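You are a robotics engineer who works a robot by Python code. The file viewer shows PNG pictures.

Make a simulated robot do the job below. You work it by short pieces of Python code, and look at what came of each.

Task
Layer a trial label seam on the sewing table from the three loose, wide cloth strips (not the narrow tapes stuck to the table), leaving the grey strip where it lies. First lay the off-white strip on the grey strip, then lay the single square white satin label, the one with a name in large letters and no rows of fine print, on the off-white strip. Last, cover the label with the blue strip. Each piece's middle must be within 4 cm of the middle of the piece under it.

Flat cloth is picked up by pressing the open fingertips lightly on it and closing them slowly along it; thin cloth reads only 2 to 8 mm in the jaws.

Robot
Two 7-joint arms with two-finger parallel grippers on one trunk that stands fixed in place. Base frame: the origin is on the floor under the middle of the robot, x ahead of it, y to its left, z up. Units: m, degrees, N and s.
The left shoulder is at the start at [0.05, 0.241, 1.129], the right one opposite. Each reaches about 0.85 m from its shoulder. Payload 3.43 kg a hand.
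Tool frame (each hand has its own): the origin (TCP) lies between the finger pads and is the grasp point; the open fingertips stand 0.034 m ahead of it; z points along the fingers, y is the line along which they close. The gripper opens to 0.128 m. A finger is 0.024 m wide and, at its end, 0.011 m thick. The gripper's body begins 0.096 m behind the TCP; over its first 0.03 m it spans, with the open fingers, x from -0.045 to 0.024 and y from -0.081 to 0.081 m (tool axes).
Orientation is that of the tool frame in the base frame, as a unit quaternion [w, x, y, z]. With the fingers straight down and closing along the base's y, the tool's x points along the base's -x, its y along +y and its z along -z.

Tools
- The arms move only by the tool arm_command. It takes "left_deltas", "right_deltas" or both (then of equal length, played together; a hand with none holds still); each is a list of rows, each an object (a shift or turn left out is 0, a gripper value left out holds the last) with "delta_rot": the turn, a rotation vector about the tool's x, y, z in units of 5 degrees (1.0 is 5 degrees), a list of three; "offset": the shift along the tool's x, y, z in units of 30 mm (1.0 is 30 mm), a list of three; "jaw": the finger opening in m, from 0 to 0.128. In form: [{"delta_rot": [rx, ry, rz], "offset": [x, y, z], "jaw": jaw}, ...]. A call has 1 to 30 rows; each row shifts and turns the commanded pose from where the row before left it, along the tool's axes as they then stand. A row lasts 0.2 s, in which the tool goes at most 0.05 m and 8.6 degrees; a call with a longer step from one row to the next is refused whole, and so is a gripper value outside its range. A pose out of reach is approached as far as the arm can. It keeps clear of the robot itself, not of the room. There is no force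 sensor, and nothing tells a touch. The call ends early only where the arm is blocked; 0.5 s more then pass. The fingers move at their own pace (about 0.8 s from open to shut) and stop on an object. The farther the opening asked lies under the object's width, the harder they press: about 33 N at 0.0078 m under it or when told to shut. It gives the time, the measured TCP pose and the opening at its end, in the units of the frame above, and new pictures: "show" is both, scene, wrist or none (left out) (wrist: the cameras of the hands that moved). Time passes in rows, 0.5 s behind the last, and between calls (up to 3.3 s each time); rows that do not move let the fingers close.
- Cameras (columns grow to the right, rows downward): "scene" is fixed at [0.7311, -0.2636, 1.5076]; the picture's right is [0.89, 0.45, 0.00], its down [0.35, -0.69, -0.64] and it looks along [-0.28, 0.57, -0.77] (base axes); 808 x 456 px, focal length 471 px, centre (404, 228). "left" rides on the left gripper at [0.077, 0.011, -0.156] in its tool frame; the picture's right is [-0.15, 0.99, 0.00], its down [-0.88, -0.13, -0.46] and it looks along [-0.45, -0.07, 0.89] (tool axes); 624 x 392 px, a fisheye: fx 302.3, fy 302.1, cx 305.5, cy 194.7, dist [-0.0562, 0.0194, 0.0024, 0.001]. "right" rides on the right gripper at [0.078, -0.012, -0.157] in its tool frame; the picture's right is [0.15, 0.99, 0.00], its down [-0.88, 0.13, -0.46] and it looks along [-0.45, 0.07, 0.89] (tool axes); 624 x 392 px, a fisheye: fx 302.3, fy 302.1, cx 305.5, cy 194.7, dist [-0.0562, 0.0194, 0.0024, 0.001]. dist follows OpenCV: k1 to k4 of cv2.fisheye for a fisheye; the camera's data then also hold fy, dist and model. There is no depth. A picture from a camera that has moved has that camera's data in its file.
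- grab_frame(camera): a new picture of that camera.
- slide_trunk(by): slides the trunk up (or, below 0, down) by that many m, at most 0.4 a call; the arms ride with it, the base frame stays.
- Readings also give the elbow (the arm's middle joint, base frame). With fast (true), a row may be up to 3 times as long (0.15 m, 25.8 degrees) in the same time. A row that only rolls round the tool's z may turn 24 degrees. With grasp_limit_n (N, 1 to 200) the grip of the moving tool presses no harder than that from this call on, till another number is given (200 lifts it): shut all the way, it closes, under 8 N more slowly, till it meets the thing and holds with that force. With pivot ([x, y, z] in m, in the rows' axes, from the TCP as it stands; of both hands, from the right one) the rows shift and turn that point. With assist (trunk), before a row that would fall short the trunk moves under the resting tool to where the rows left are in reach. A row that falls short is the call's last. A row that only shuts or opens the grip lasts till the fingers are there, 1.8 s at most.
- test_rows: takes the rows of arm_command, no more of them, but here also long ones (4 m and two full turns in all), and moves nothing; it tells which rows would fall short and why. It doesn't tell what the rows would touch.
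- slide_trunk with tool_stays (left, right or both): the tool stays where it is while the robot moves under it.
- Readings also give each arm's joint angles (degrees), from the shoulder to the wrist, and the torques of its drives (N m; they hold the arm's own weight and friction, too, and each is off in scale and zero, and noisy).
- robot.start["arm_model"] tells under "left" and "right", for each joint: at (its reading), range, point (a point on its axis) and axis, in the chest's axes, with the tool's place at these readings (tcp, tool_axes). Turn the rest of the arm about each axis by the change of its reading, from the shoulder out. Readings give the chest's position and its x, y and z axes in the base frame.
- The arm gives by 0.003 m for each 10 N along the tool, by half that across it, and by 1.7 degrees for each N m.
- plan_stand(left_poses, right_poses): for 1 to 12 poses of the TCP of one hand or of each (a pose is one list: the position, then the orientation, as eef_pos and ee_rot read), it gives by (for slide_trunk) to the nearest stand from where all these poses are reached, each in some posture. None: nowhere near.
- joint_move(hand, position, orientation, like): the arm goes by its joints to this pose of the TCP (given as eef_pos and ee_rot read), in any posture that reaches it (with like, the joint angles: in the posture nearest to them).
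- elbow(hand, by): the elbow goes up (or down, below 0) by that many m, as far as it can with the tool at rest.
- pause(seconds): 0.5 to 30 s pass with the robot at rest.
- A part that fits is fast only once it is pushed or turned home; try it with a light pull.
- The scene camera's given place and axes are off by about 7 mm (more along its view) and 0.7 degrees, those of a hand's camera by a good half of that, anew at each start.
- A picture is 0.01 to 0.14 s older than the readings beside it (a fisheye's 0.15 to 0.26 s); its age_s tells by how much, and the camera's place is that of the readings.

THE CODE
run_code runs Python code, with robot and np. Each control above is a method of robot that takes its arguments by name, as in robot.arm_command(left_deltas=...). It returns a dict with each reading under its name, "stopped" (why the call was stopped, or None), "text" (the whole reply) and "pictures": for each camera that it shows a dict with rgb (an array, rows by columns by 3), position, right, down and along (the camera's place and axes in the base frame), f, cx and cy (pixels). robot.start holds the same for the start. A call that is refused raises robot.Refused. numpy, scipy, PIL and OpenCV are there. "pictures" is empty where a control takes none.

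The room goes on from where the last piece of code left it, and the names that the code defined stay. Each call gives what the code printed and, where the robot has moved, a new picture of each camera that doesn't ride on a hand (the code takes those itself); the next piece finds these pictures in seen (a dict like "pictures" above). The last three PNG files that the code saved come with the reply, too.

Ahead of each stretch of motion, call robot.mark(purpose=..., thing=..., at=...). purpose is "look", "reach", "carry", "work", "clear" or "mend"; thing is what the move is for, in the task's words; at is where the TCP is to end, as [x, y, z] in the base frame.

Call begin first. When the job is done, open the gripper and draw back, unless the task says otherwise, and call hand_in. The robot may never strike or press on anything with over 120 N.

Request:
begin()

```text
The code runs in /workdir/runs/start0.
time: 0.0
left_eef_pos: [0.285, 0.4163, 1.0406]
left_ee_rot: [0.0, 0.0, 1.0, 0.0]
left_opening: 0.128
left_joint angles: [30.8, 111.2, -11.6, 122.5, -63.4, 96.8, -153.7]
left_joint torques: [2.52, 6.26, 6.23, -1.61, 0.06, 0.03, -0.02]
left_elbow: [0.0114, 0.5338, 1.2277]
right_eef_pos: [0.4387, 0.0259, 0.9647]
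right_ee_rot: [0.001, 0.001, 1.0, 0.001]
right_opening: 0.1281
right_joint angles: [94.9, 7.3, -83.0, 84.8, -85.8, 98.0, -101.9]
right_joint torques: [14.32, 1.15, 7.04, -0.39, -0.1, 0.0, -0.22]
right_elbow: [0.3591, -0.2589, 1.158]
trunk travel left (down, up): [-0.3, 0.101]
chest position: [-0.001, -0.0002, 1.1279]
chest axes: [[1.0, 0.0, 0.0], [0.0, 1.0, 0.0], [0.0, 0.0, 1.0]]
at 0 s; pictures: scene
```

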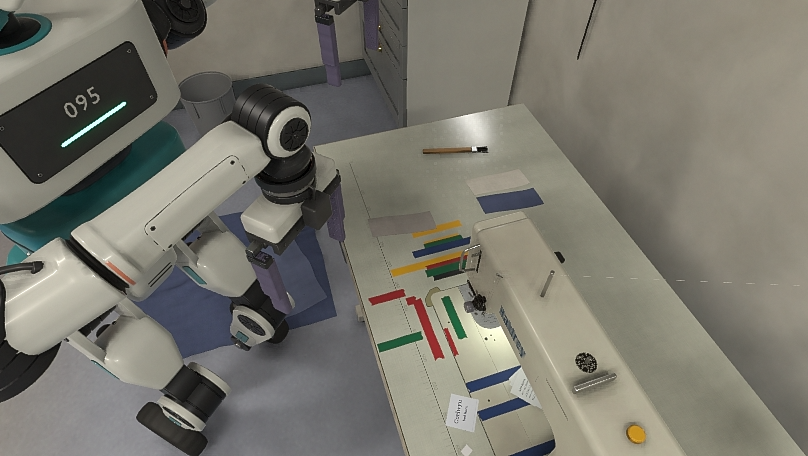

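```python
from PIL import Image
import cv2
print(robot.start.keys())
for k,v in robot.start.items():
    if k not in ('pictures','text'): print(k,v)
sc=robot.start['pictures']['scene']
print({k:v for k,v in sc.items() if k!='rgb'})
Image.fromarray(sc['rgb']).crop((320,120,640,456)).resize((1280,1344),Image.LANCZOS).save('a.png')
for c in ('left','right'):
    r=robot.grab_frame(camera=c)
    p=r['pictures'][c]
    print({k:v for k,v in p.items() if k!='rgb'})
    Image.fromarray(p['rgb']).resize((1248,784),Image.LANCZOS).save(c+'.png')
```

```text
dict_keys(['stopped', 'text', 'time', 'left_eef_pos', 'left_ee_rot', 'left_opening', 'left_joint angles', 'left_joint torques', 'left_elbow', 'right_eef_pos', 'right_ee_rot', 'right_opening', 'right_joint angles', 'right_joint torques', 'right_elbow', 'trunk travel left (down, up)', 'chest position', 'chest axes', 'pictures', 'arm_model'])
stopped None
time 0.0
left_eef_pos [0.285, 0.4163, 1.0406]
left_ee_rot [0.0, 0.0, 1.0, 0.0]
left_opening 0.128
left_joint angles [30.8, 111.2, -11.6, 122.5, -63.4, 96.8, -153.7]
left_joint torques [2.52, 6.26, 6.23, -1.61, 0.06, 0.03, -0.02]
left_elbow [0.0114, 0.5338, 1.2277]
right_eef_pos [0.4387, 0.0259, 0.9647]
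right_ee_rot [0.001, 0.001, 1.0, 0.001]
right_opening 0.1281
right_joint angles [94.9, 7.3, -83.0, 84.8, -85.8, 98.0, -101.9]
right_joint torques [14.32, 1.15, 7.04, -0.39, -0.1, 0.0, -0.22]
right_elbow [0.3591, -0.2589, 1.158]
trunk travel left (down, up) [-0.3, 0.101]
chest position [-0.001, -0.0002, 1.1279]
chest axes [[1.0, 0.0, 0.0], [0.0, 1.0, 0.0], [0.0, 0.0, 1.0]]
arm_model {'left': {'at': [30.79, 111.23, -11.65, 122.52, -63.38, 96.84, -153.73], 'range': [[-66.0, 170.0], [-23.0, 147.0], [-147.0, 147.0], [2.0, 144.0], [-164.0, 164.0], [-115.0, 115.0], [-172.0, 172.0]], 'point': [[0.05, 0.1768, 0.0], [0.05, 0.2412, 0.0], [0.0328, 0.3278, 0.0289], [0.0113, 0.5316, 0.1032], [0.1037, 0.5059, 0.1235], [0.2854, 0.4163, 0.1479], [0.2854, 0.4162, 0.0929]], 'axis': [[0.0, -1.0, 0.0], [0.8591, 0.0, 0.5118], [0.1853, -0.9322, -0.311], [0.2939, 0.3546, -0.8876], [-0.8903, 0.4395, -0.1192], [0.4426, 0.8967, 0.0], [-0.0001, 0.0001, 1.0]], 'slides': [False, False, False, False, False, False, False], 'tcp': [0.2854, 0.4162, -0.0881], 'tool_axes': [[-1.0, 0.0, -0.0001], [0.0, 1.0, -0.0001], [0.0001, -0.0001, -1.0]]}, 'right': {'at': [94.87, 7.32, -83.0, 84.77, -85.85, 98.01, -101.94], 'range': [[-66.0, 170.0], [-23.0, 147.0], [-147.0, 147.0], [2.0, 144.0], [-164.0, 164.0], [-115.0, 115.0], [-172.0, 172.0]], 'point': [[0.05, -0.1767, 0.0], [0.05, -0.2411, 0.0], [0.1419, -0.253, 0.0078], [0.3587, -0.2609, 0.0288], [0.3978, -0.1723, 0.0436], [0.4397, 0.0254, 0.072], [0.4397, 0.0254, 0.017]], 'axis': [[0.0, -1.0, 0.0], [0.085, 0.0, -0.9964], [0.9883, -0.1273, 0.0843], [-0.0998, -0.1209, 0.9876], [0.2051, 0.9688, 0.1393], [-0.9783, 0.2071, -0.0001], [0.0001, 0.0, -1.0]], 'slides': [False, False, False, False, False, False, False], 'tcp': [0.4397, 0.0254, -0.164], 'tool_axes': [[-1.0, 0.0003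, -0.0001], [0.0003, 1.0, 0.0], [0.0001, 0.0, -1.0]]}}
{'position': array([ 0.7311, -0.2636,  1.5076]), 'right': array([0.8939, 0.4483, 0.    ]), 'down': array([ 0.3463, -0.6905, -0.635 ]), 'along': array([-0.2847,  0.5677, -0.7725]), 'f': 470.9, 'cx': 404.0, 'cy': 228.0, 'age_s': 0.076}
{'position': array([0.2088, 0.4276, 1.1954]), 'right': array([ 0.1463,  0.9892, -0.    ]), 'down': array([ 0.8805, -0.1302,  0.4558]), 'along': array([ 0.4509, -0.0667, -0.8901]), 'f': 302.3, 'cx': 305.5, 'cy': 194.7, 'fy': 302.1, 'dist': array([-0.0562,  0.0194,  0.0024,  0.001 ]), 'model': 'fisheye', 'age_s': 0.188}
{'position': array([0.3617, 0.0137, 1.121 ]), 'right': array([-0.1463,  0.9893, -0.001 ]), 'down': array([0.8807, 0.1307, 0.4553]), 'along': array([ 0.4506,  0.0658, -0.8904]), 'f': 302.3, 'cx': 305.5, 'cy': 194.7, 'fy': 302.1, 'dist': array([-0.0562,  0.0194,  0.0024,  0.001 ]), 'model': 'fisheye', 'age_s': 0.182}
at 0 s; pictures: a.png, left.png, right.png
```

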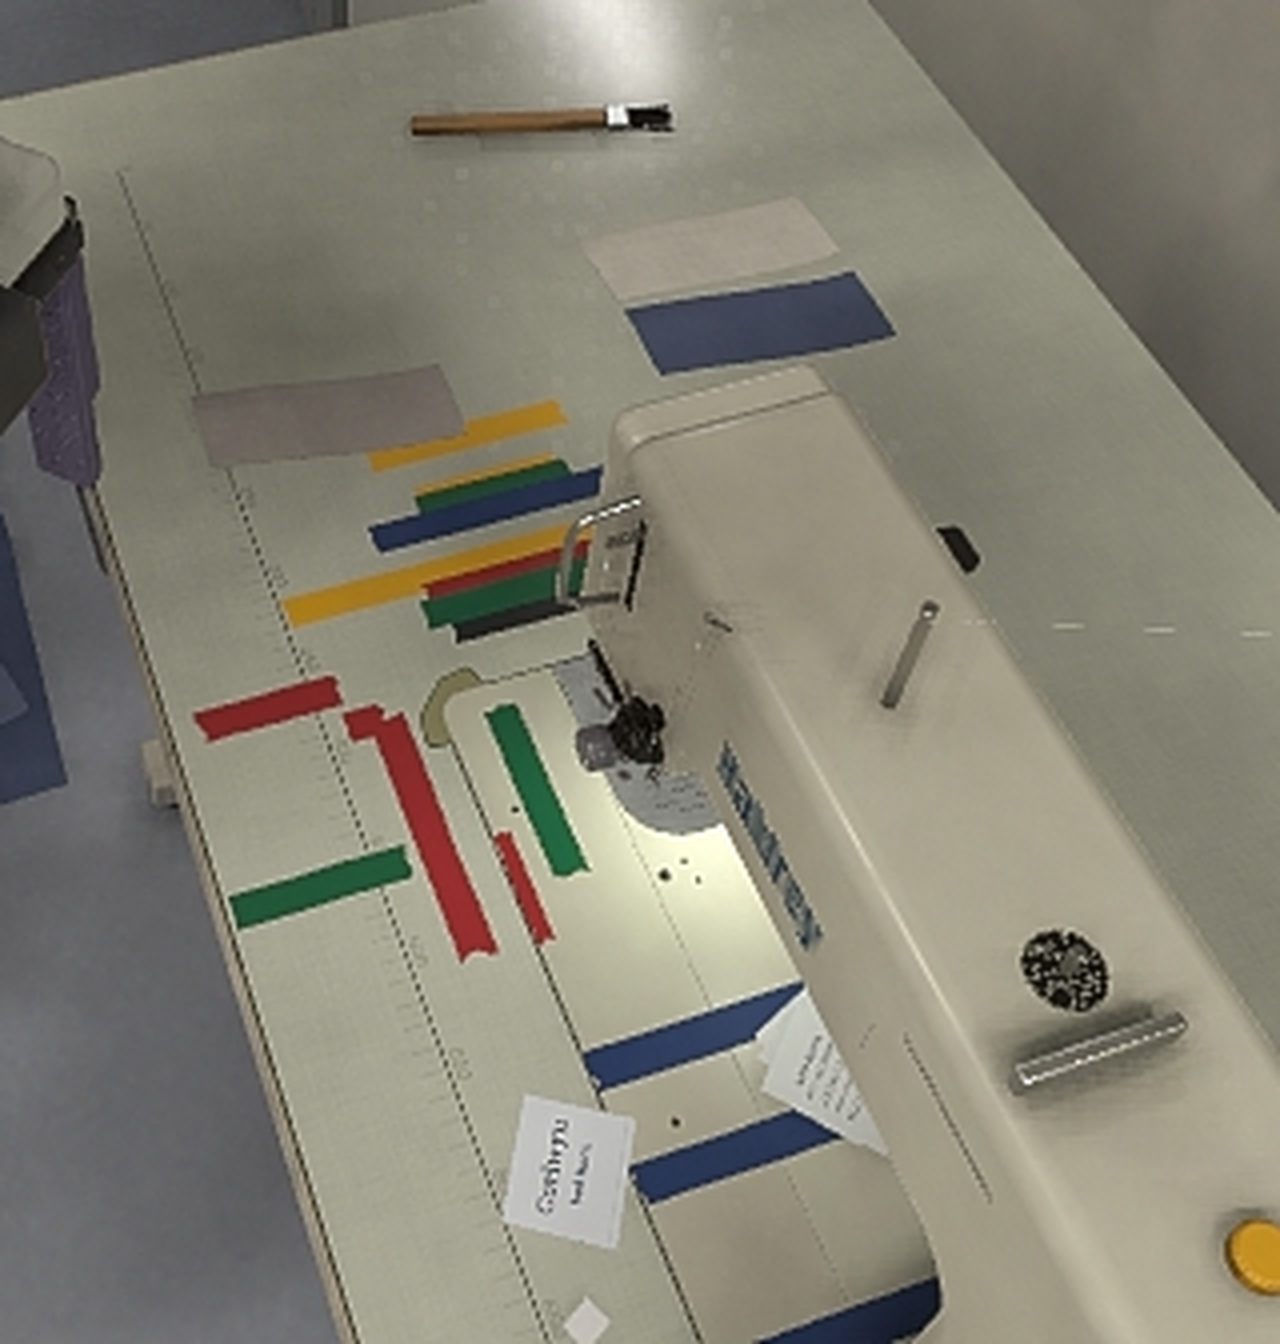

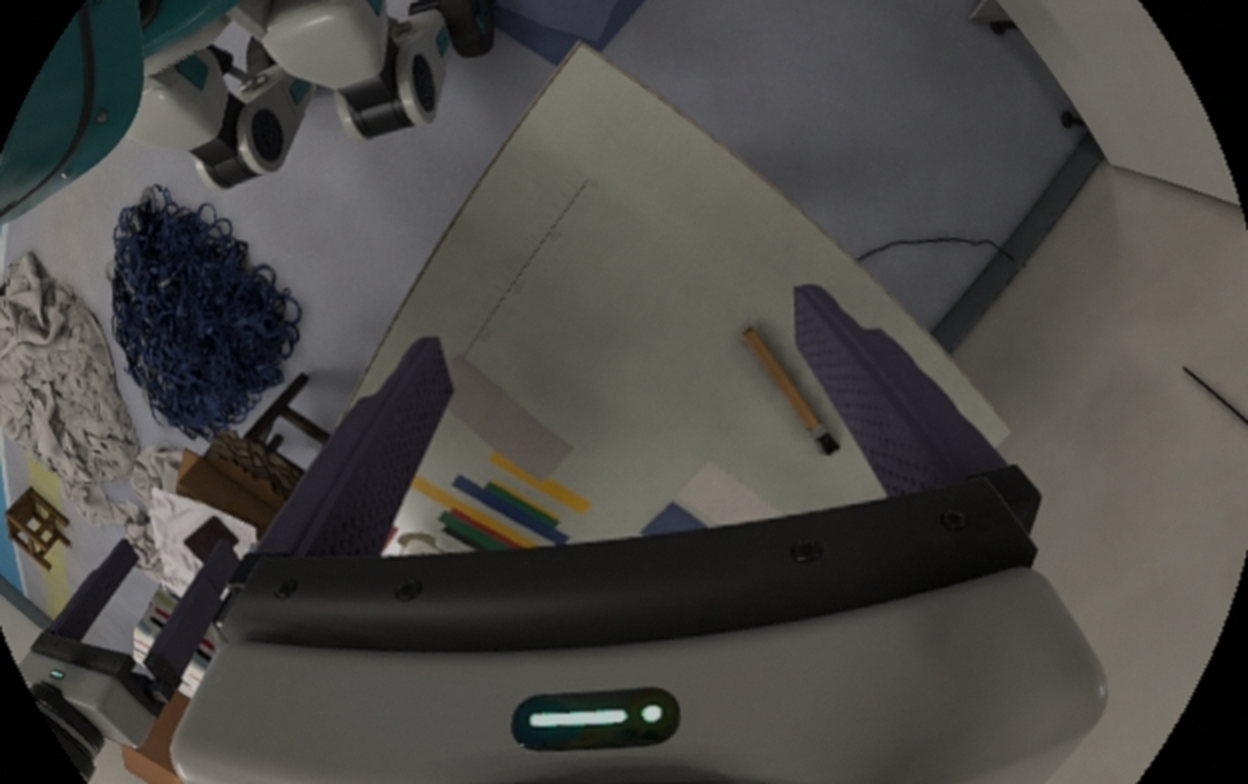

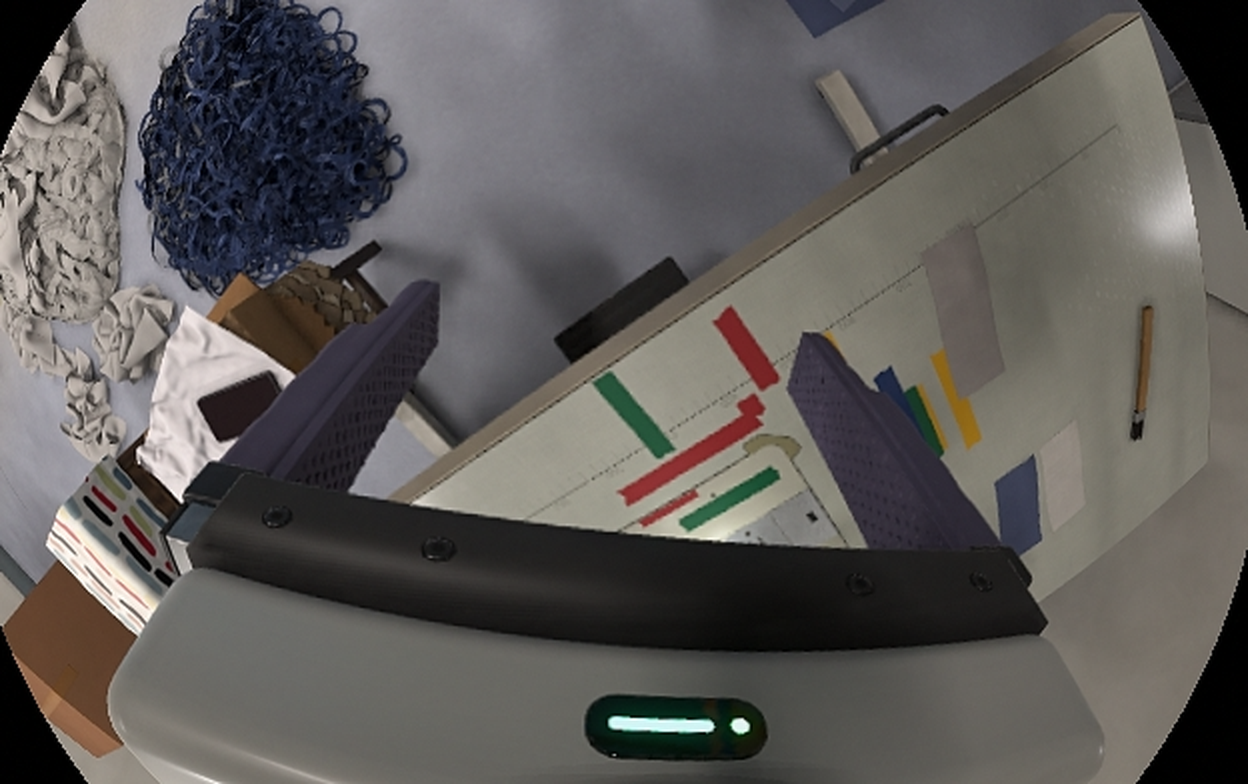

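```python
P={'scene':sc}
for c in ('left','right'):
    P[c]=robot.grab_frame(camera=c)['pictures'][c]
def ray(p,u,v):
    if p.get('model')=='fisheye':
        K=np.array([[p['f'],0,p['cx']],[0,p['fy'],p['cy']],[0,0,1.]])
        x,y=cv2.fisheye.undistortPoints(np.array([[[u,v]]],float),K,np.array(p['dist'],float))[0,0]
    else:
        x,y=(u-p['cx'])/p['f'],(v-p['cy'])/p['f']
    d=x*np.array(p['right'])+y*np.array(p['down'])+np.array(p['along'])
    return np.array(p['position']),d/np.linalg.norm(d)
def proj(p,X):
    d=np.array(X,float)-p['position']
    c=np.array([d@p['right'],d@p['down'],d@p['along']])
    if p.get('model')=='fisheye':
        r=np.hypot(c[0],c[1]);th=np.arctan2(r,c[2]);k=p['dist']
        td=th*(1+k[0]*th**2+k[1]*th**4+k[2]*th**6+k[3]*th**8)
        return np.array([p['cx']+p['f']*td*c[0]/r,p['cy']+p['fy']*td*c[1]/r])
    return np.array([p['cx']+p['f']*c[0]/c[2],p['cy']+p['f']*c[1]/c[2]])
def tri(rs):
    A=np.zeros((3,3));b=np.zeros(3)
    for o,d in rs:
        M=np.eye(3)-np.outer(d,d);A+=M;b+=M@o
    X=np.linalg.solve(A,b)
    return X,[np.linalg.norm(np.cross(X-o,d)) for o,d in rs]
def onz(p,u,v,z):
    o,d=ray(p,u,v);return o+d*(z-o[2])/d[2]
S=lambda u,v:(320+(u+.5)/4-.5,120+(v+.5)/4-.5)
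H=lambda u,v:((u+.5)/2-.5,(v+.5)/2-.5)
F={'brush':dict(scene=S(412,125),left=H(749,330),right=H(1147,308)),
'g1':dict(scene=S(193,397),left=H(460,355),right=H(972,224)),
'g2':dict(scene=S(441,366),left=H(573,448),right=H(1003,372)),
'g3':dict(scene=S(467,433),left=H(543,479),right=H(960,397)),
'g4':dict(scene=S(213,467),right=H(921,250)),
'w1':dict(scene=S(580,243),left=H(708,463),right=H(1076,421)),
'w2':dict(scene=S(797,198),right=H(1085,502)),
'w3':dict(scene=S(841,251),right=H(1055,530)),
'w4':dict(scene=S(622,303),left=H(675,498),right=H(1036,452)),
'b1':dict(scene=S(625,311),left=H(671,502),right=H(1033,455)),
'b4':dict(scene=S(662,376),right=H(995,481)),
'ruler':dict(scene=S(119,173),left=H(588,180),right=H(1116,125)),
'red':dict(scene=S(195,715),right=H(731,306)),
'green':dict(scene=S(231,900),right=H(611,372)),
'yel':dict(scene=S(568,421),left=H(583,513),right=H(968,449)),
'corner':dict(scene=(314,147),left=H(579,42),right=H(1141,14)),
}
for k,f in F.items():
    X,e=tri([ray(P[c],*uv) for c,uv in f.items()])
    s=''
    if 'left' in f: s=tri([ray(P[c],*f[c]) for c in('left','right')])[0].round(4)
    print(k,X.round(4),np.round(e,4),s)
```

```text
brush [0.3916 0.5099 0.7615] [0.0042 0.0006 0.0041] [0.3929 0.5101 0.757 ]
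g1 [0.3794 0.2751 0.7562] [0.0037 0.0033 0.0035] [0.382  0.2754 0.7511]
g2 [0.4838 0.3528 0.7547] [0.0028 0.0007 0.0031] [0.486  0.3527 0.7507]
g3 [0.5139 0.3193 0.752 ] [0.0024 0.0005 0.0027] [0.5159 0.319  0.7486]
g4 [0.4092 0.2349 0.7596] [0.0027 0.0027] 
w1 [0.5149 0.4689 0.7582] [0.0023 0.0007 0.0017] [0.5154 0.4685 0.7565]
w2 [0.6113 0.5714 0.7463] [0.0025 0.0025] 
w3 [0.6471 0.5383 0.7498] [0.0016 0.0016] 
w4 [0.5525 0.4366 0.7552] [0.0039 0.0017 0.0031] [0.5542 0.4361 0.7516]
b1 [0.5559 0.4326 0.7558] [0.003  0.0015 0.0021] [0.5568 0.432  0.7533]
b4 [0.5898 0.4022 0.752 ] [0.0018 0.0018] 
ruler [0.2574 0.4016 0.7581] [0.0038 0.0029 0.0041] [0.2585 0.4019 0.7531]
red [0.4728 0.1065 0.7622] [0.0001 0.0001] 
green [0.5308 0.0368 0.7593] [0.0015 0.0015] 
yel [0.5578 0.349  0.7538] [0.0022 0.001  0.0023] [0.5596 0.3488 0.7509]
corner [0.1532 0.411  0.7586] [0.0035 0.0035 0.0038] [0.1533 0.4112 0.7543]
at 0 s; pictures: none, as the robot has not moved
```

```python
from scipy.optimize import least_squares
from scipy.spatial.transform import Rotation as R
def adj(p,x):
    q=dict(p);Rm=R.from_rotvec(x[3:6]).as_matrix()
    q['position']=np.array(p['position'])+x[:3]
    for k in('right','down','along'): q[k]=Rm@np.array(p[k])
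    return q
names=[k for k in F if k not in('brush',)]
X0=np.array([tri([ray(P[c],*uv) for c,uv in F[k].items()])[0][:2] for k in names])
def res(x):
    Q={c:adj(P[c],x[6*i:6*i+6]) for i,c in enumerate(('scene','left','right'))}
    z=x[18];r=[]
    for j,k in enumerate(names):
        X=[x[19+2*j],x[20+2*j],z]
        for c,uv in F[k].items(): r+=list((proj(Q[c],X)-uv)/0.8)
    for i,s in enumerate((1,.55,.55)):
        r+=list(x[6*i:6*i+3]/(0.005*s))+list(x[6*i+3:6*i+6]/(np.radians(.5)*s))
    return np.array(r)
o=least_squares(res,np.r_[np.zeros(18),0.755,X0.ravel()])
print(o.x[:18].reshape(3,6).round(4),o.x[18],np.sqrt(np.linalg.inv(o.jac.T@o.jac)[18,18]),o.cost)
xs=o.x[:6].copy();ZT=o.x[18]
SC=adj(sc,xs)
for j,k in enumerate(names):print(k,o.x[19+2*j:21+2*j].round(4))
pts={'grey':[(193,397),(441,366),(467,433),(213,467)],'white':[(580,243),(797,198),(841,251),(622,303)],'blue':[(625,311),(855,271),(896,334),(662,376)],'label':[(526,1095),(635,1117),(616,1249),(502,1222)]}
C={}
for k,v in pts.items():
    W=np.array([onz(SC,*S(*p),ZT) for p in v]);C[k]=W
    e=np.roll(W,-1,0)-W
    print(k,W.mean(0).round(4),np.linalg.norm(e,axis=1).round(4),np.degrees(np.arctan2(e[:,1],e[:,0])).round(1))
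def projN(p,X):
    d=X-p['position'];c=np.stack([d@p['right'],d@p['down'],d@p['along']],-1)
    if p.get('model')=='fisheye':
        r=np.hypot(c[...,0],c[...,1])+1e-12;th=np.arctan2(r,c[...,2]);k=p['dist']
        td=th*(1+k[0]*th**2+k[1]*th**4+k[2]*th**6+k[3]*th**8)
        return p['cx']+p['f']*td*c[...,0]/r,p['cy']+p['fy']*td*c[...,1]/r
    return p['cx']+p['f']*c[...,0]/c[...,2],p['cy']+p['f']*c[...,1]/c[...,2]
def topdown(p,x0,x1,y0,y1,z,s=1500,step=0.05):
    # up = +x, left = +y
    xs_=x1-np.arange(int((x1-x0)*s))/s;ys_=y1-np.arange(int((y1-y0)*s))/s
    XX,YY=np.meshgrid(xs_,ys_,indexing='ij')
    u,v=projN(p,np.stack([XX,YY,np.full_like(XX,z)],-1))
    im=cv2.remap(np.ascontiguousarray(p['rgb']),u.astype('f4'),v.astype('f4'),cv2.INTER_CUBIC)
    for x in np.arange(np.ceil(x0/step)*step,x1,step):
        r=int((x1-x)*s);cv2.putText(im,'%.2f'%x,(0,r),0,.45,(255,0,0));
        for y in np.arange(np.ceil(y0/step)*step,y1,step):
            cv2.drawMarker(im,(int((y1-y)*s),r),(255,0,0),cv2.MARKER_CROSS,6)
    for y in np.arange(np.ceil(y0/step)*step,y1,step):
        cv2.putText(im,'%.2f'%y,(int((y1-y)*s)-15,12),0,.45,(255,0,0))
    return im
Image.fromarray(topdown(SC,0.2,0.95,-0.2,0.7,ZT)).save('a.png')
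```

```text
[[ 0.0039  0.003  -0.0054 -0.0043 -0.0056  0.0046]
 [-0.0016 -0.0002  0.0032 -0.0011 -0.0019  0.    ]
 [ 0.0005 -0.0008 -0.0015 -0.0015 -0.0031 -0.0056]] 0.7492985616536874 0.003943142425113772 12.607515670285814
g1 [0.3838 0.2731]
g2 [0.489  0.3509]
g3 [0.5186 0.3163]
g4 [0.4133 0.236 ]
w1 [0.5211 0.4697]
w2 [0.6149 0.5602]
w3 [0.6512 0.5313]
w4 [0.5583 0.4358]
b1 [0.5618 0.4319]
b4 [0.5947 0.3986]
ruler [0.2602 0.4015]
red [0.4782 0.1074]
green [0.5371 0.0359]
yel [0.5633 0.3469]
corner [0.1542 0.4114]
grey [0.4512 0.2944 0.7493] [0.1323 0.0472 0.1318 0.0481] [  36.4  -48.6 -143.3  131.8]
white [0.5863 0.4997 0.7493] [0.1326 0.0461 0.1325 0.0497] [  42.9  -40.  -135.5  139.6]
blue [0.6293 0.4585 0.7493] [0.134  0.049  0.1328 0.049 ] [  40.1  -46.5 -140.   134.8]
label [ 0.7091 -0.0038  0.7493] [0.0437 0.0515 0.044  0.0505] [  15.4  -76.8 -166.   102.8]
at 0 s; pictures: a.png
```

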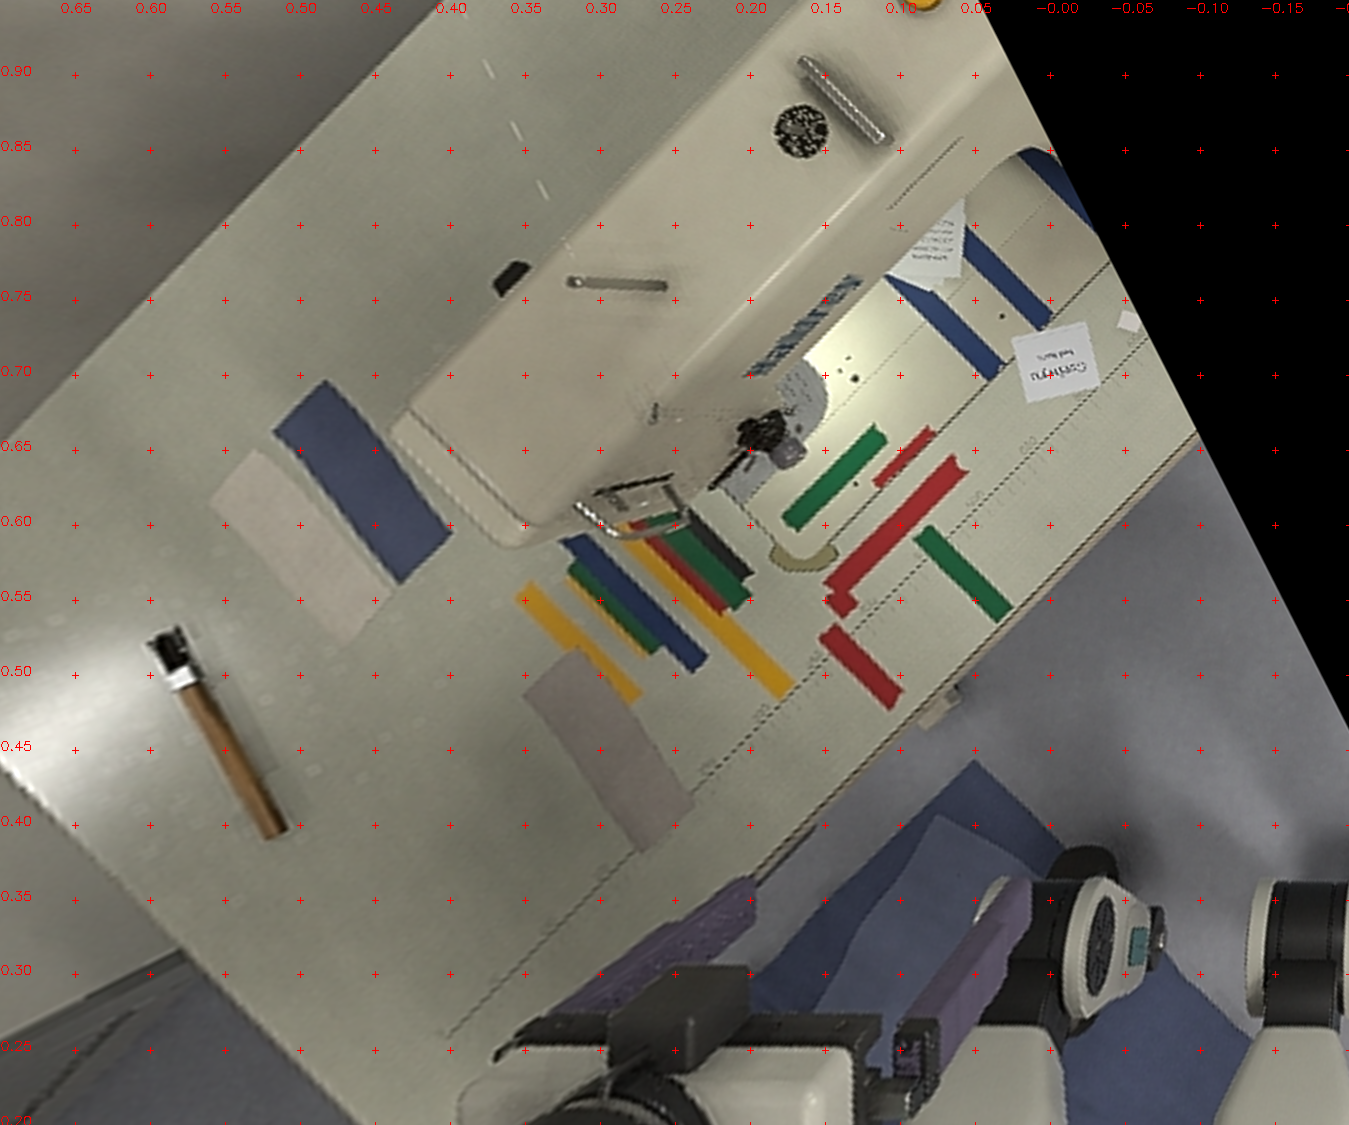

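```python
def Rt(yaw,lean=0.,roll=0.):
    # yaw: direction of tool y in base (deg); lean: body tips toward the tool's +x (camera) side
    a=np.radians(yaw);y=np.array([np.cos(a),np.sin(a),0]);z=np.array([0,0,-1.]);x=np.cross(y,z)
    return np.c_[x,y,z]@R.from_euler('y',-lean,degrees=True).as_matrix()@R.from_euler('x',roll,degrees=True).as_matrix()
def quat(M):
    q=R.from_matrix(M).as_quat();return [float(q[3]),float(q[0]),float(q[1]),float(q[2])]
def mat(q): return R.from_quat([q[1],q[2],q[3],q[0]]).as_matrix()
def tcp_for(tip,M): return np.array(tip)-0.034*M[:,2]
def pose(tip,M): return [float(v) for v in tcp_for(tip,M)]+quat(M)
print(Rt(90,20).round(2))
cw,cb,cg,cl=[C[k].mean(0) for k in('white','blue','grey','label')]
AM=robot.start['arm_model']
def fk(h,q,chest=np.array([-0.001,0,1.128])):
    m=AM[h];T=np.eye(4);pts=[]
    for i in range(7):
        a=np.array(m['axis'][i]);p=np.array(m['point'][i]);pts.append(T[:3,:3]@p+T[:3,3]+chest)
        Rm=R.from_rotvec(a/np.linalg.norm(a)*np.radians(q[i]-m['at'][i])).as_matrix()
        A=np.eye(4);A[:3,:3]=Rm;A[:3,3]=p-Rm@p;T=T@A
    return T[:3,:3]@np.array(m['tcp'])+T[:3,3]+chest,T[:3,:3]@np.array(m['tool_axes']).T,pts
for e in(2,10,20,30,40):
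    q=list(AM['left']['at']);q[3]=e;_,_,p=fk('left',q);print(e,np.linalg.norm(p[5]-p[1]).round(4))
def show(r): print({k:v for k,v in r.items() if k not in('text','pictures')})
for name,L in dict(white=[pose(cw,Rt(43))],blue=[pose(cb,Rt(40))],blue10=[pose(cb,Rt(40,10))],blue20=[pose(cb,Rt(40,20))],blueoff=[pose(cb-0.02*np.array([.766,.643,0]),Rt(40))],grey=[pose(cg,Rt(36))]).items():
    print(name,robot.plan_stand(left_poses=L)['text'])
for yaw in(104,120,135):
  for lean in(15,20,25,30,35):
    print(yaw,lean,robot.plan_stand(right_poses=[pose(cl,Rt(yaw,lean)),pose(cg,Rt(126,lean))])['text'])
```

```text
[[-0.94  0.    0.34]
 [ 0.    1.   -0.  ]
 [-0.34  0.   -0.94]]
2 0.6106
10 0.6112
20 0.6077
30 0.5996
40 0.5869
white by: None
blue by: None
blue10 by: None
blue20 by: None
blueoff by: None
grey by: 0.0
104 15 by: None
104 20 by: None
104 25 by: None
104 30 by: None
104 35 by: None
120 15 by: None
120 20 by: None
120 25 by: None
120 30 by: None
120 35 by: None
135 15 by: None
135 20 by: None
135 25 by: None
135 30 by: None
135 35 by: None
at 0 s; pictures: scene
```

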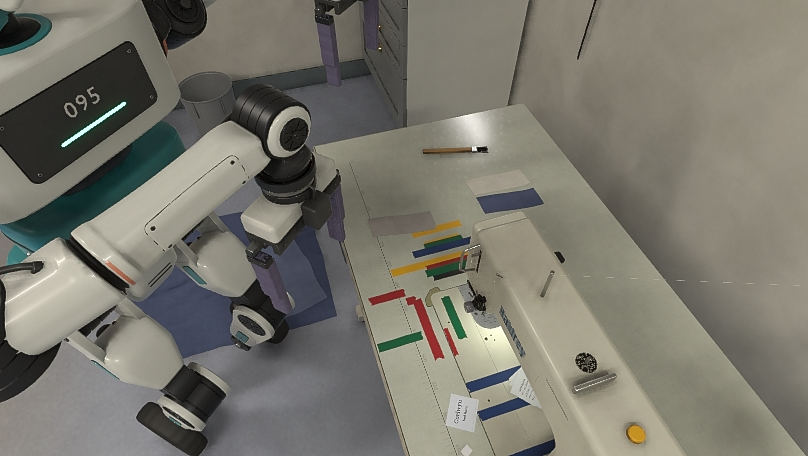

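```python
def wristd(h,tip,M,dz=0):
    sh=np.array([0.049,0.241 if h=='left' else -0.241,1.128+dz])
    w=np.array(tip)-0.27*M[:,2];return np.linalg.norm(w-sh).round(3),np.linalg.norm((w-sh)[:2]).round(3)
u=np.array([.9,.435,0])
for d in (0.01,0.02,0.03,0.04,0.05,0.06,0.08):
    print(d,wristd('left',cw-d*u,Rt(43)),robot.plan_stand(left_poses=[pose(cw-d*u,Rt(43))])['text'])
def rows_between(p0,M0,p1,M1,n=1):
    out=[];rv=R.from_matrix(M0.T@M1).as_rotvec();M=M0.copy()
    for i in range(n):
        out.append(dict(delta_rot=[float(v) for v in np.degrees(rv/n)/5],offset=[float(v) for v in M.T@(np.array(p1)-p0)/n/0.03]))
        M=M@R.from_rotvec(rv/n).as_matrix()
    return out
st=robot.start
pL,ML=np.array(st['left_eef_pos']),mat(st['left_ee_rot'])
pR,MR=np.array(st['right_eef_pos']),mat(st['right_ee_rot'])
for c,M in((cw,Rt(43)),(cb,Rt(40)),(cb,Rt(40,15))):
    print(wristd('left',c,M),robot.test_rows(left_deltas=rows_between(pL,ML,tcp_for(c,M),M))['text'])
for yaw,lean in((104,25),(104,35),(135,35),(104,45)):
    M=Rt(yaw,lean)
    print(wristd('right',cl,M),robot.test_rows(right_deltas=rows_between(pR,MR,tcp_for(cl,M),M))['text'])
```

```text
0.01 (np.float64(0.596), np.float64(0.586)) by: None
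0.02 (np.float64(0.587), np.float64(0.576)) by: -0.1
0.03 (np.float64(0.577), np.float64(0.566)) by: -0.1
0.04 (np.float64(0.567), np.float64(0.556)) by: -0.1
0.05 (np.float64(0.557), np.float64(0.546)) by: -0.1
0.06 (np.float64(0.547), np.float64(0.536)) by: -0.1
0.08 (np.float64(0.528), np.float64(0.516)) by: -0.1
(np.float64(0.606), np.float64(0.596)) left hand would fall short: row 1 (row 1: joint 7 at its end (1 is at the shoulder); short by 0.266 m and 31.0 degrees; another posture of the arm reaches the last pose; with assist the robot looks for a place from which the rows are in reach)
(np.float64(0.629), np.float64(0.62)) left hand would fall short: row 1 (row 1: joint 7 at its end (1 is at the shoulder); short by 0.282 m and 33.0 degrees; no clear posture reaches the last pose from here; it does with the tool turned by [19.0, -23.0, 0.0] degrees about the base axes; with assist the robot looks for a place from which the rows are in reach)
(np.float64(0.612), np.float64(0.6)) left hand would fall short: row 1 (row 1: joint 7 at its end (1 is at the shoulder); short by 0.291 m and 36.0 degrees; another posture of the arm reaches the last pose; with assist the robot looks for a place from which the rows are in reach)
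(np.float64(0.603), np.float64(0.588)) every row is in reach
(np.float64(0.57), np.float64(0.548)) every row is in reach
(np.float64(0.587), np.float64(0.565)) right hand would fall short: row 1 (row 1: joint 7 at its end (1 is at the shoulder); short by 0.041 m and 7.0 degrees; another posture of the arm reaches the last pose; with assist the robot looks for a place from which the rows are in reach)
(np.float64(0.545), np.float64(0.512)) every row is in reach
at 0 s; pictures: scene
```

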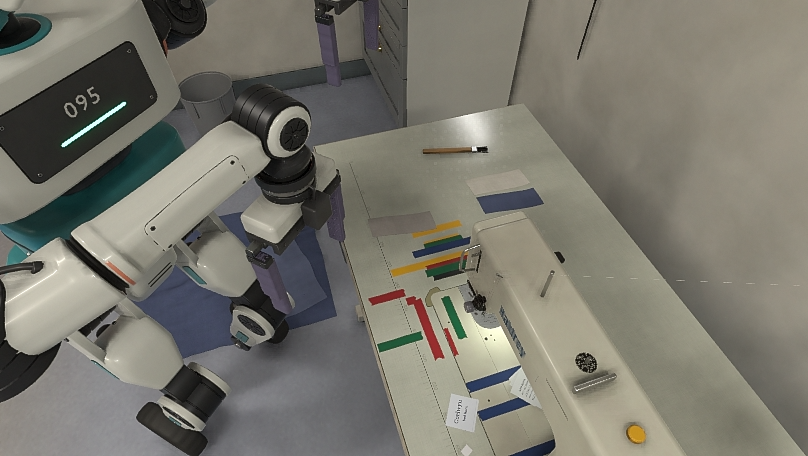

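```python
CMD={'left':[pL.copy(),ML.copy()],'right':[pR.copy(),MR.copy()]}
from scipy.spatial.transform import Slerp
def smooth(t,a=0.25):
    # trapezoid speed profile
    v=1/(1-a)
    return np.where(t<a,v*t*t/(2*a),np.where(t>1-a,1-v*(1-t)**2/(2*a),v*(t-a/2)))
def poses_to_rows(h,poses,jaws=None):
    p,M=CMD[h];rows=[]
    for i,(p1,M1) in enumerate(poses):
        r=dict(delta_rot=[float(v) for v in np.degrees(R.from_matrix(M.T@M1).as_rotvec())/5],offset=[float(v) for v in M.T@(np.array(p1)-p)/0.03])
        if jaws is not None and jaws[i] is not None: r['jaw']=float(jaws[i])
        rows.append(r);p,M=np.array(p1),M1
    return rows
def curve(p0,M0,ctrl,M1,n,a=0.2,rot=(0,1)):
    pts=[np.array(p0,float)]+[np.array(c,float) for c in ctrl]
    tt=np.linspace(0,1,400);B=[np.tile(p,(400,1)) for p in pts]
    while len(B)>1: B=[(1-tt)[:,None]*B[i]+tt[:,None]*B[i+1] for i in range(len(B)-1)]
    B=B[0];s=np.r_[0,np.cumsum(np.linalg.norm(np.diff(B,axis=0),axis=1))+1e-9*np.arange(1,400)];s/=s[-1]
    rv=R.from_matrix(M0.T@M1).as_rotvec();out=[]
    for f in smooth(np.arange(1,n+1)/n,a):
        g=np.clip((f-rot[0])/(rot[1]-rot[0]),0,1)
        out.append((np.array([np.interp(f,s,B[:,k]) for k in range(3)]),M0@R.from_rotvec(rv*g).as_matrix()))
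    return out
def maxstep(rows): return max(np.linalg.norm(r['offset'])*0.03 for r in rows).round(4),max(np.linalg.norm(r['delta_rot'])*5 for r in rows).round(2)
LOG=[]
def rep(r,h):
    p=np.array(r[h+'_eef_pos']);M=mat(r[h+'_ee_rot'])
    print('t',r['time'],'stopped',r['stopped'],h,'pos',p,'err mm',((p-CMD[h][0])*1000).round(1),'rot err',np.degrees(R.from_matrix(M@CMD[h][1].T).as_rotvec()).round(2),'tipz',round((p+0.034*M[:,2])[2],4),'open',r[h+'_opening'])
    print('  q',r[h+'_joint angles'],'tau',r[h+'_joint torques'],'elbow',r[h+'_elbow'],'chest',r['chest position'])
def go(h,poses,jaws=None,show='wrist',**kw):
    rows=poses_to_rows(h,poses,jaws)
    r=robot.arm_command(**{h+'_deltas':rows},show=show,**kw)
    CMD[h]=[np.array(poses[-1][0]),poses[-1][1]]
    rep(r,h);LOG.append(r);return r
def test(h,poses):
    rows=poses_to_rows(h,poses);print(maxstep(rows),robot.test_rows(**{h+'_deltas':rows})['text'])
def savew(p,name,s=2): Image.fromarray(p['rgb']).resize((p['rgb'].shape[1]*s,p['rgb'].shape[0]*s),Image.LANCZOS).save(name)
Mw=Rt(223.5)
test('left',curve(pL,ML,[tcp_for(cw+[0,0,0.16],Mw)],Mw,20))
robot.mark(purpose='reach',thing='off-white strip',at=[float(v) for v in tcp_for(cw,Mw)])
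r=robot.slide_trunk(by=-0.09);show(r)
for h in('left','right'): CMD[h]=[np.array(r[h+'_eef_pos']),mat(r[h+'_ee_rot'])]
P2={c:robot.grab_frame(camera=c)['pictures'][c] for c in('left','right')}
savew(P2['left'],'left.png');savew(P2['right'],'right.png')
path=curve(*CMD['left'],[[0.5,0.5,0.93],tcp_for(cw+[0,0,0.06],Mw)],Mw,20)
test('left',path)
test('left',path+[(tcp_for(cw-[0,0,0.006],Mw),Mw)])
```

```text
(np.float64(0.0205), np.float64(8.34)) every row is in reach
{'stopped': None, 'time': 1.7, 'left_eef_pos': [0.2856, 0.4167, 0.9518], 'left_ee_rot': [0.0, 0.0, 1.0, 0.0], 'left_opening': 0.128, 'left_joint angles': [31.0, 111.2, -12.2, 122.7, -63.6, 96.5, -153.7], 'left_joint torques': [2.91, 6.0, 5.85, -1.39, -0.06, -0.05, 0.01], 'left_elbow': [0.0103, 0.5333, 1.1447], 'right_eef_pos': [0.4401, 0.0254, 0.8759], 'right_ee_rot': [0.001, 0.001, 1.0, 0.001], 'right_opening': 0.1281, 'right_joint angles': [94.7, 7.4, -83.1, 84.8, -86.0, 97.8, -102.0], 'right_joint torques': [13.78, 0.56, 7.08, -0.01, -0.16, -0.1, -0.18], 'right_elbow': [0.3621, -0.2619, 1.0718], 'trunk travel left (down, up)': [-0.21, 0.191], 'chest position': [-0.0005, 0.0005, 1.0417], 'chest axes': [[1.0, 0.0, 0.0], [0.0, 1.0, 0.0], [0.0, 0.0, 1.0]]}
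(np.float64(0.0211), np.float64(8.34)) left hand would fall short: row 20 (row 20: joint 1, 2 at its end (1 is at the shoulder); short by 0.005 m and 1.0 degrees; another posture of the arm reaches the last pose; with assist the robot looks for a place from which the rows are in reach)
(np.float64(0.066), np.float64(8.34)) left hand would fall short: row 20, 21 (row 20: joint 1, 2 at its end (1 is at the shoulder); short by 0.005 m and 1.0 degrees; another posture of the arm reaches the last pose; with assist the robot looks for a place from which the rows are in reach)
at 2 s; pictures: scene, left.png, right.png
```

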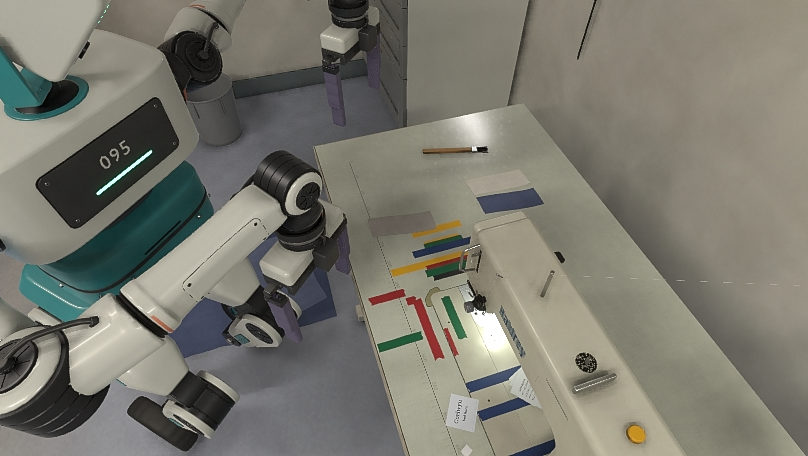

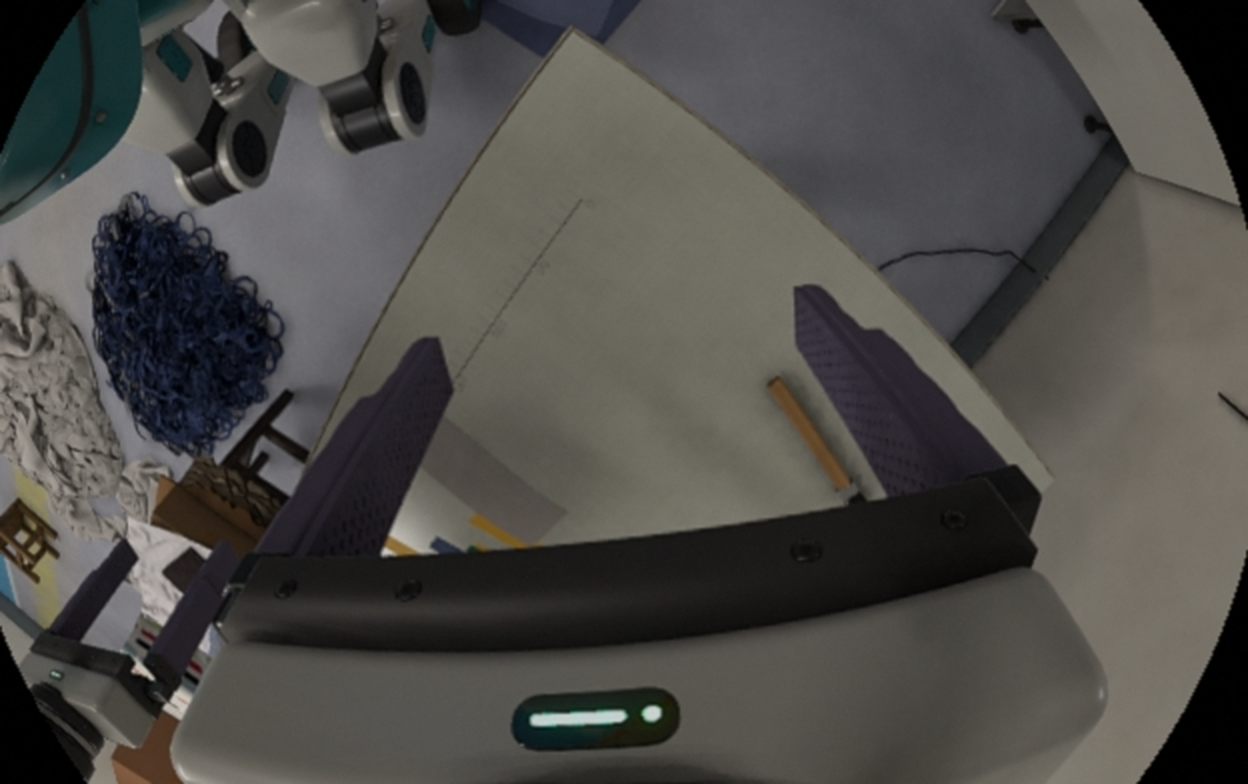

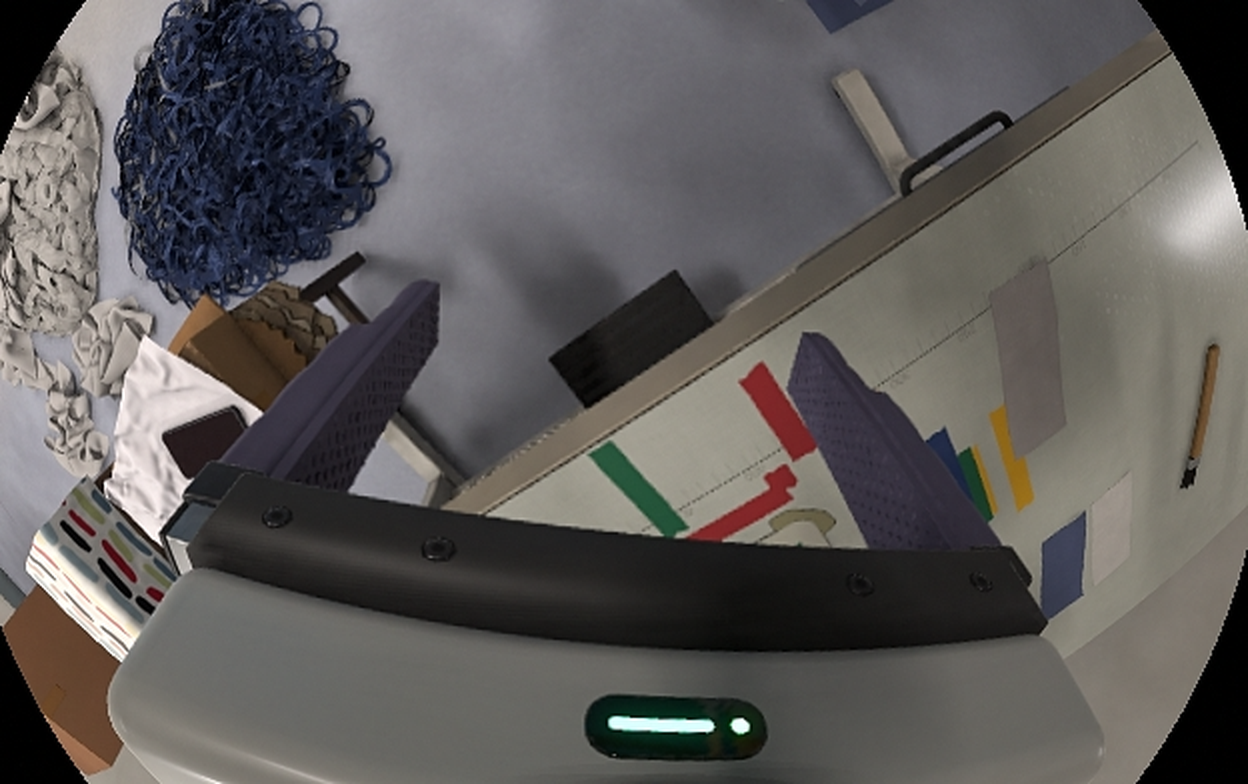

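```python
chest=np.array(r['chest position'])
def ik(h,p,M,q0,chest,w=0.002):
    rg=np.array(AM[h]['range'])
    def f(q):
        a,b,_=fk(h,q,chest);return np.r_[(a-p)*100,R.from_matrix(b@M.T).as_rotvec()*30,w*(q-q0)]
    o=least_squares(f,np.clip(q0,rg[:,0]+1,rg[:,1]-1),bounds=(rg[:,0],rg[:,1]));return o.x,np.linalg.norm(o.fun[:6])
q=np.array(r['left_joint angles'])
for p,M in path:
    q,e=ik('left',p,M,q,chest);print(q.round(0),round(e,3),fk('left',q,chest)[2][3].round(3))
for name,ctrl,n in (('straight',[tcp_for(cw+[0,0,0.06],Mw)],20),('straight low',[tcp_for(cw+[0,0,0.04],Mw)],20),('in',[[0.45,0.38,0.9],tcp_for(cw+[0,0,0.05],Mw)],20),('slow',[[0.5,0.5,0.93],tcp_for(cw+[0,0,0.06],Mw)],28),('hi',[tcp_for(cw+[0,0,0.09],Mw)],20)):
    pa=curve(*CMD['left'],ctrl,Mw,n);print(name);test('left',pa+[(tcp_for(cw-[0,0,0.006],Mw),Mw)])
```

```text
[  30.  111.  -11.  122.  -64.   96. -153.] 0.0 [0.013 0.532 1.145]
[  26.  111.   -9.  121.  -64.   96. -150.] 0.0 [0.019 0.532 1.147]
[  21.  111.   -6.  118.  -64.   95. -146.] 0.0 [0.028 0.531 1.153]
[  14.  113.   -2.  115.  -64.   92. -141.] 0.0 [0.04  0.527 1.164]
[   6.  116.    2.  110.  -63.   89. -136.] 0.0 [0.055 0.521 1.178]
[  -1.  118.    5.  106.  -62.   86. -130.] 0.0 [0.071 0.514 1.19 ]
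[  -7.  121.    7.  102.  -60.   83. -125.] 0.0 [0.089 0.506 1.199]
[ -13.  124.    9.   97.  -58.   81. -119.] 0.0 [0.108 0.498 1.207]
[ -18.  126.   10.   92.  -56.   79. -114.] 0.0 [0.127 0.49  1.212]
[ -24.  129.   11.   87.  -53.   77. -108.] 0.0 [0.147 0.481 1.214]
[ -29.  131.   13.   82.  -51.   76. -103.] 0.0 [0.167 0.472 1.213]
[-34. 134.  14.  76. -48.  75. -97.] 0.0 [0.188 0.463 1.21 ]
[-40. 136.  14.  70. -45.  74. -92.] 0.0 [0.208 0.454 1.204]
[-45. 138.  15.  64. -42.  74. -87.] 0.0 [0.229 0.444 1.195]
[-50. 141.  16.  57. -39.  75. -81.] 0.0 [0.249 0.434 1.182]
[-56. 143.  17.  50. -36.  76. -75.] 0.0 [0.269 0.424 1.166]
[-62. 145.  18.  43. -33.  77. -70.] 0.0 [0.285 0.414 1.148]
[-66. 147.  18.  38. -31.  78. -67.] 0.0 [0.296 0.407 1.133]
[-66. 147.  18.  38. -30.  77. -64.] 0.414 [0.298 0.405 1.131]
[-66. 147.  18.  38. -30.  76. -63.] 0.577 [0.298 0.405 1.131]
straight
(np.float64(0.066), np.float64(8.34)) every row is in reach
straight low
(np.float64(0.046), np.float64(8.34)) every row is in reach
in
(np.float64(0.056), np.float64(8.34)) every row is in reach
slow
(np.float64(0.066), np.float64(5.96)) left hand would fall short: row 27, 28, 29 (row 27: joint 1, 2 at its end (1 is at the shoulder); short by 0.004 m and 1.0 degrees; another posture of the arm reaches the last pose; with assist the robot looks for a place from which the rows are in reach)
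hi
(np.float64(0.096), np.float64(8.34)) every row is in reach
at 2 s; pictures: scene
```

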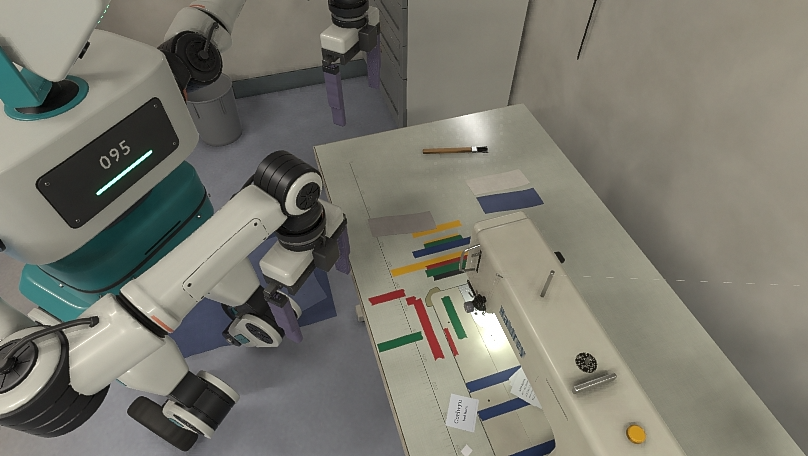

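```python
qs=np.array(r['left_joint angles'])
ph=tcp_for(cw+[0,0,0.075],Mw)
sols=[]
for q0 in ([100,35,-90,40,-90,90,-60],[90,35,-70,40,-70,90,-60],[110,35,-110,40,-100,90,-60],[80,30,-50,40,-50,90,-60],[90,40,-90,40,90,-90,100]):
    qe,e=ik('left',ph,Mw,np.array(q0,float),chest);print(qe.round(0),round(e,3),fk('left',qe,chest)[2][3].round(3));sols.append(qe)
for qe in sols[:2]:
  for t in np.linspace(0,1,9):
    a,b,pp=fk('left',qs+(qe-qs)*t,chest);print(round(t,2),a.round(3),b[:,2].round(2),pp[3].round(2))
Mg=Rt(216.4);Mb=Rt(220,-12)
ub=np.array([.766,.643,0])
for name,ctrl in (('straight',[tcp_for(cw+[0,0,0.06],Mw)]),('in',[[0.45,0.38,0.9],tcp_for(cw+[0,0,0.06],Mw)])):
    pa=curve(*CMD['left'],ctrl,Mw,20)
    seq=[(tcp_for(cw-[0,0,0.006],Mw),Mw),(tcp_for(cw+[0,0,0.06],Mw),Mw),(tcp_for(cg+[0,0,0.06],Mg),Mg),(tcp_for(cg,Mg),Mg),(tcp_for(cg+[0,0,0.06],Mg),Mg),(tcp_for(cb+[0,0,0.06],Mb),Mb),(tcp_for(cb,Mb),Mb)]
    test('left',pa+seq)
```

```text
[ 96.  41. -92.  32. -89.  95. -56.] 0.0 [0.295 0.43  1.067]
[ 95.  41. -88.  32. -93.  96. -56.] 0.0 [0.295 0.43  1.064]
[  99.   41. -100.   32.  -83.   93.  -56.] 0.0 [0.295 0.43  1.075]
[ 94.  41. -84.  32. -96.  97. -56.] 0.0 [0.296 0.43  1.06 ]
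[ 96.  41. -90.  31.  89. -95. 124.] 0.0 [0.295 0.43  1.066]
0.0 [0.285 0.417 0.952] [ 0. -0. -1.] [0.01 0.53 1.14]
0.12 [0.327 0.445 0.937] [ 0.07 -0.15 -0.99] [0.03 0.55 1.1 ]
0.25 [0.368 0.466 0.911] [ 0.1  -0.27 -0.96] [0.05 0.55 1.06]
0.38 [0.409 0.478 0.879] [ 0.1  -0.34 -0.93] [0.09 0.55 1.03]
0.5 [0.449 0.48  0.846] [ 0.08 -0.38 -0.92] [0.14 0.54 1.01]
0.62 [0.487 0.477 0.821] [ 0.04 -0.36 -0.93] [0.18 0.52 1.01]
0.75 [0.523 0.477 0.811] [ 0.01 -0.29 -0.96] [0.23 0.5  1.02]
0.88 [0.557 0.484 0.821] [-0.01 -0.17 -0.99] [0.26 0.47 1.04]
1.0 [0.586 0.5   0.858] [ 0.  0. -1.] [0.29 0.43 1.07]
0.0 [0.285 0.417 0.952] [ 0. -0. -1.] [0.01 0.53 1.14]
0.12 [0.328 0.446 0.939] [ 0.07 -0.15 -0.99] [0.03 0.55 1.1 ]
0.25 [0.369 0.469 0.915] [ 0.11 -0.26 -0.96] [0.05 0.55 1.06]
0.38 [0.41  0.483 0.883] [ 0.12 -0.33 -0.94] [0.09 0.55 1.03]
0.5 [0.451 0.486 0.851] [ 0.1  -0.36 -0.93] [0.13 0.54 1.01]
0.62 [0.49  0.483 0.826] [ 0.06 -0.34 -0.94] [0.18 0.52 1.01]
0.75 [0.525 0.482 0.815] [ 0.02 -0.27 -0.96] [0.23 0.5  1.01]
0.88 [0.558 0.487 0.824] [-0.   -0.16 -0.99] [0.26 0.47 1.03]
1.0 [0.586 0.5   0.858] [ 0. -0. -1.] [0.3  0.43 1.06]
(np.float64(0.2458), np.float64(12.53)) every row is in reach
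(np.float64(0.2458), np.float64(12.53)) every row is in reach
at 2 s; pictures: scene
```

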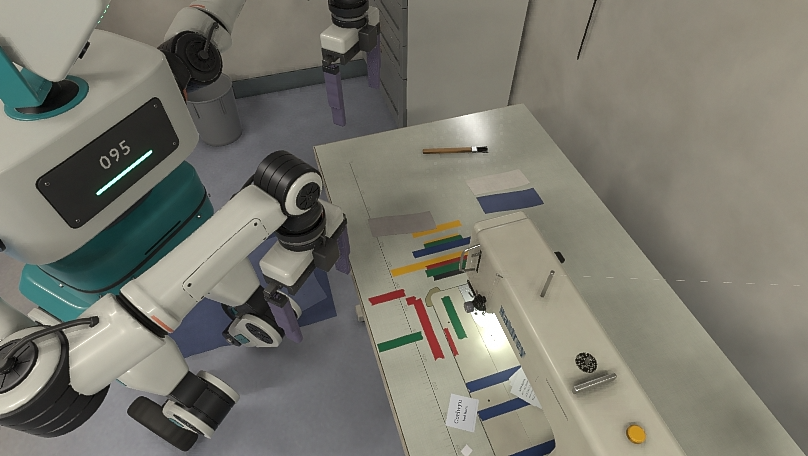

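```python
pa=curve(*CMD['left'],[tcp_for(cw+[0,0,0.06],Mw)],Mw,20)
r=go('left',pa,jaws=list(np.linspace(0.12,0.048,16))+[None]*4)
A1=robot.grab_frame(camera='left')['pictures']['left']
savew(A1,'left.png')
Image.fromarray(topdown(A1,0.45,0.75,0.33,0.66,ZT,s=3000)).save('a.png')
```

```text
t 5.8 stopped None left pos [0.5821 0.4976 0.8435] err mm [-4.2 -2.1  0.2] rot err [ 0.15  0.06 -0.79] tipz 0.8095 open 0.048
  q [-67.6, 146.4, 21.8, 36.2, -33.5, 78.2, -63.0] tau [11.43, 2.45, 2.21, -3.08, 0.05, -0.11, -0.06] elbow [0.3006, 0.4072, 1.1261] chest [-0.0004, 0.0005, 1.0417]
at 6 s; pictures: scene, left.png, a.png
```

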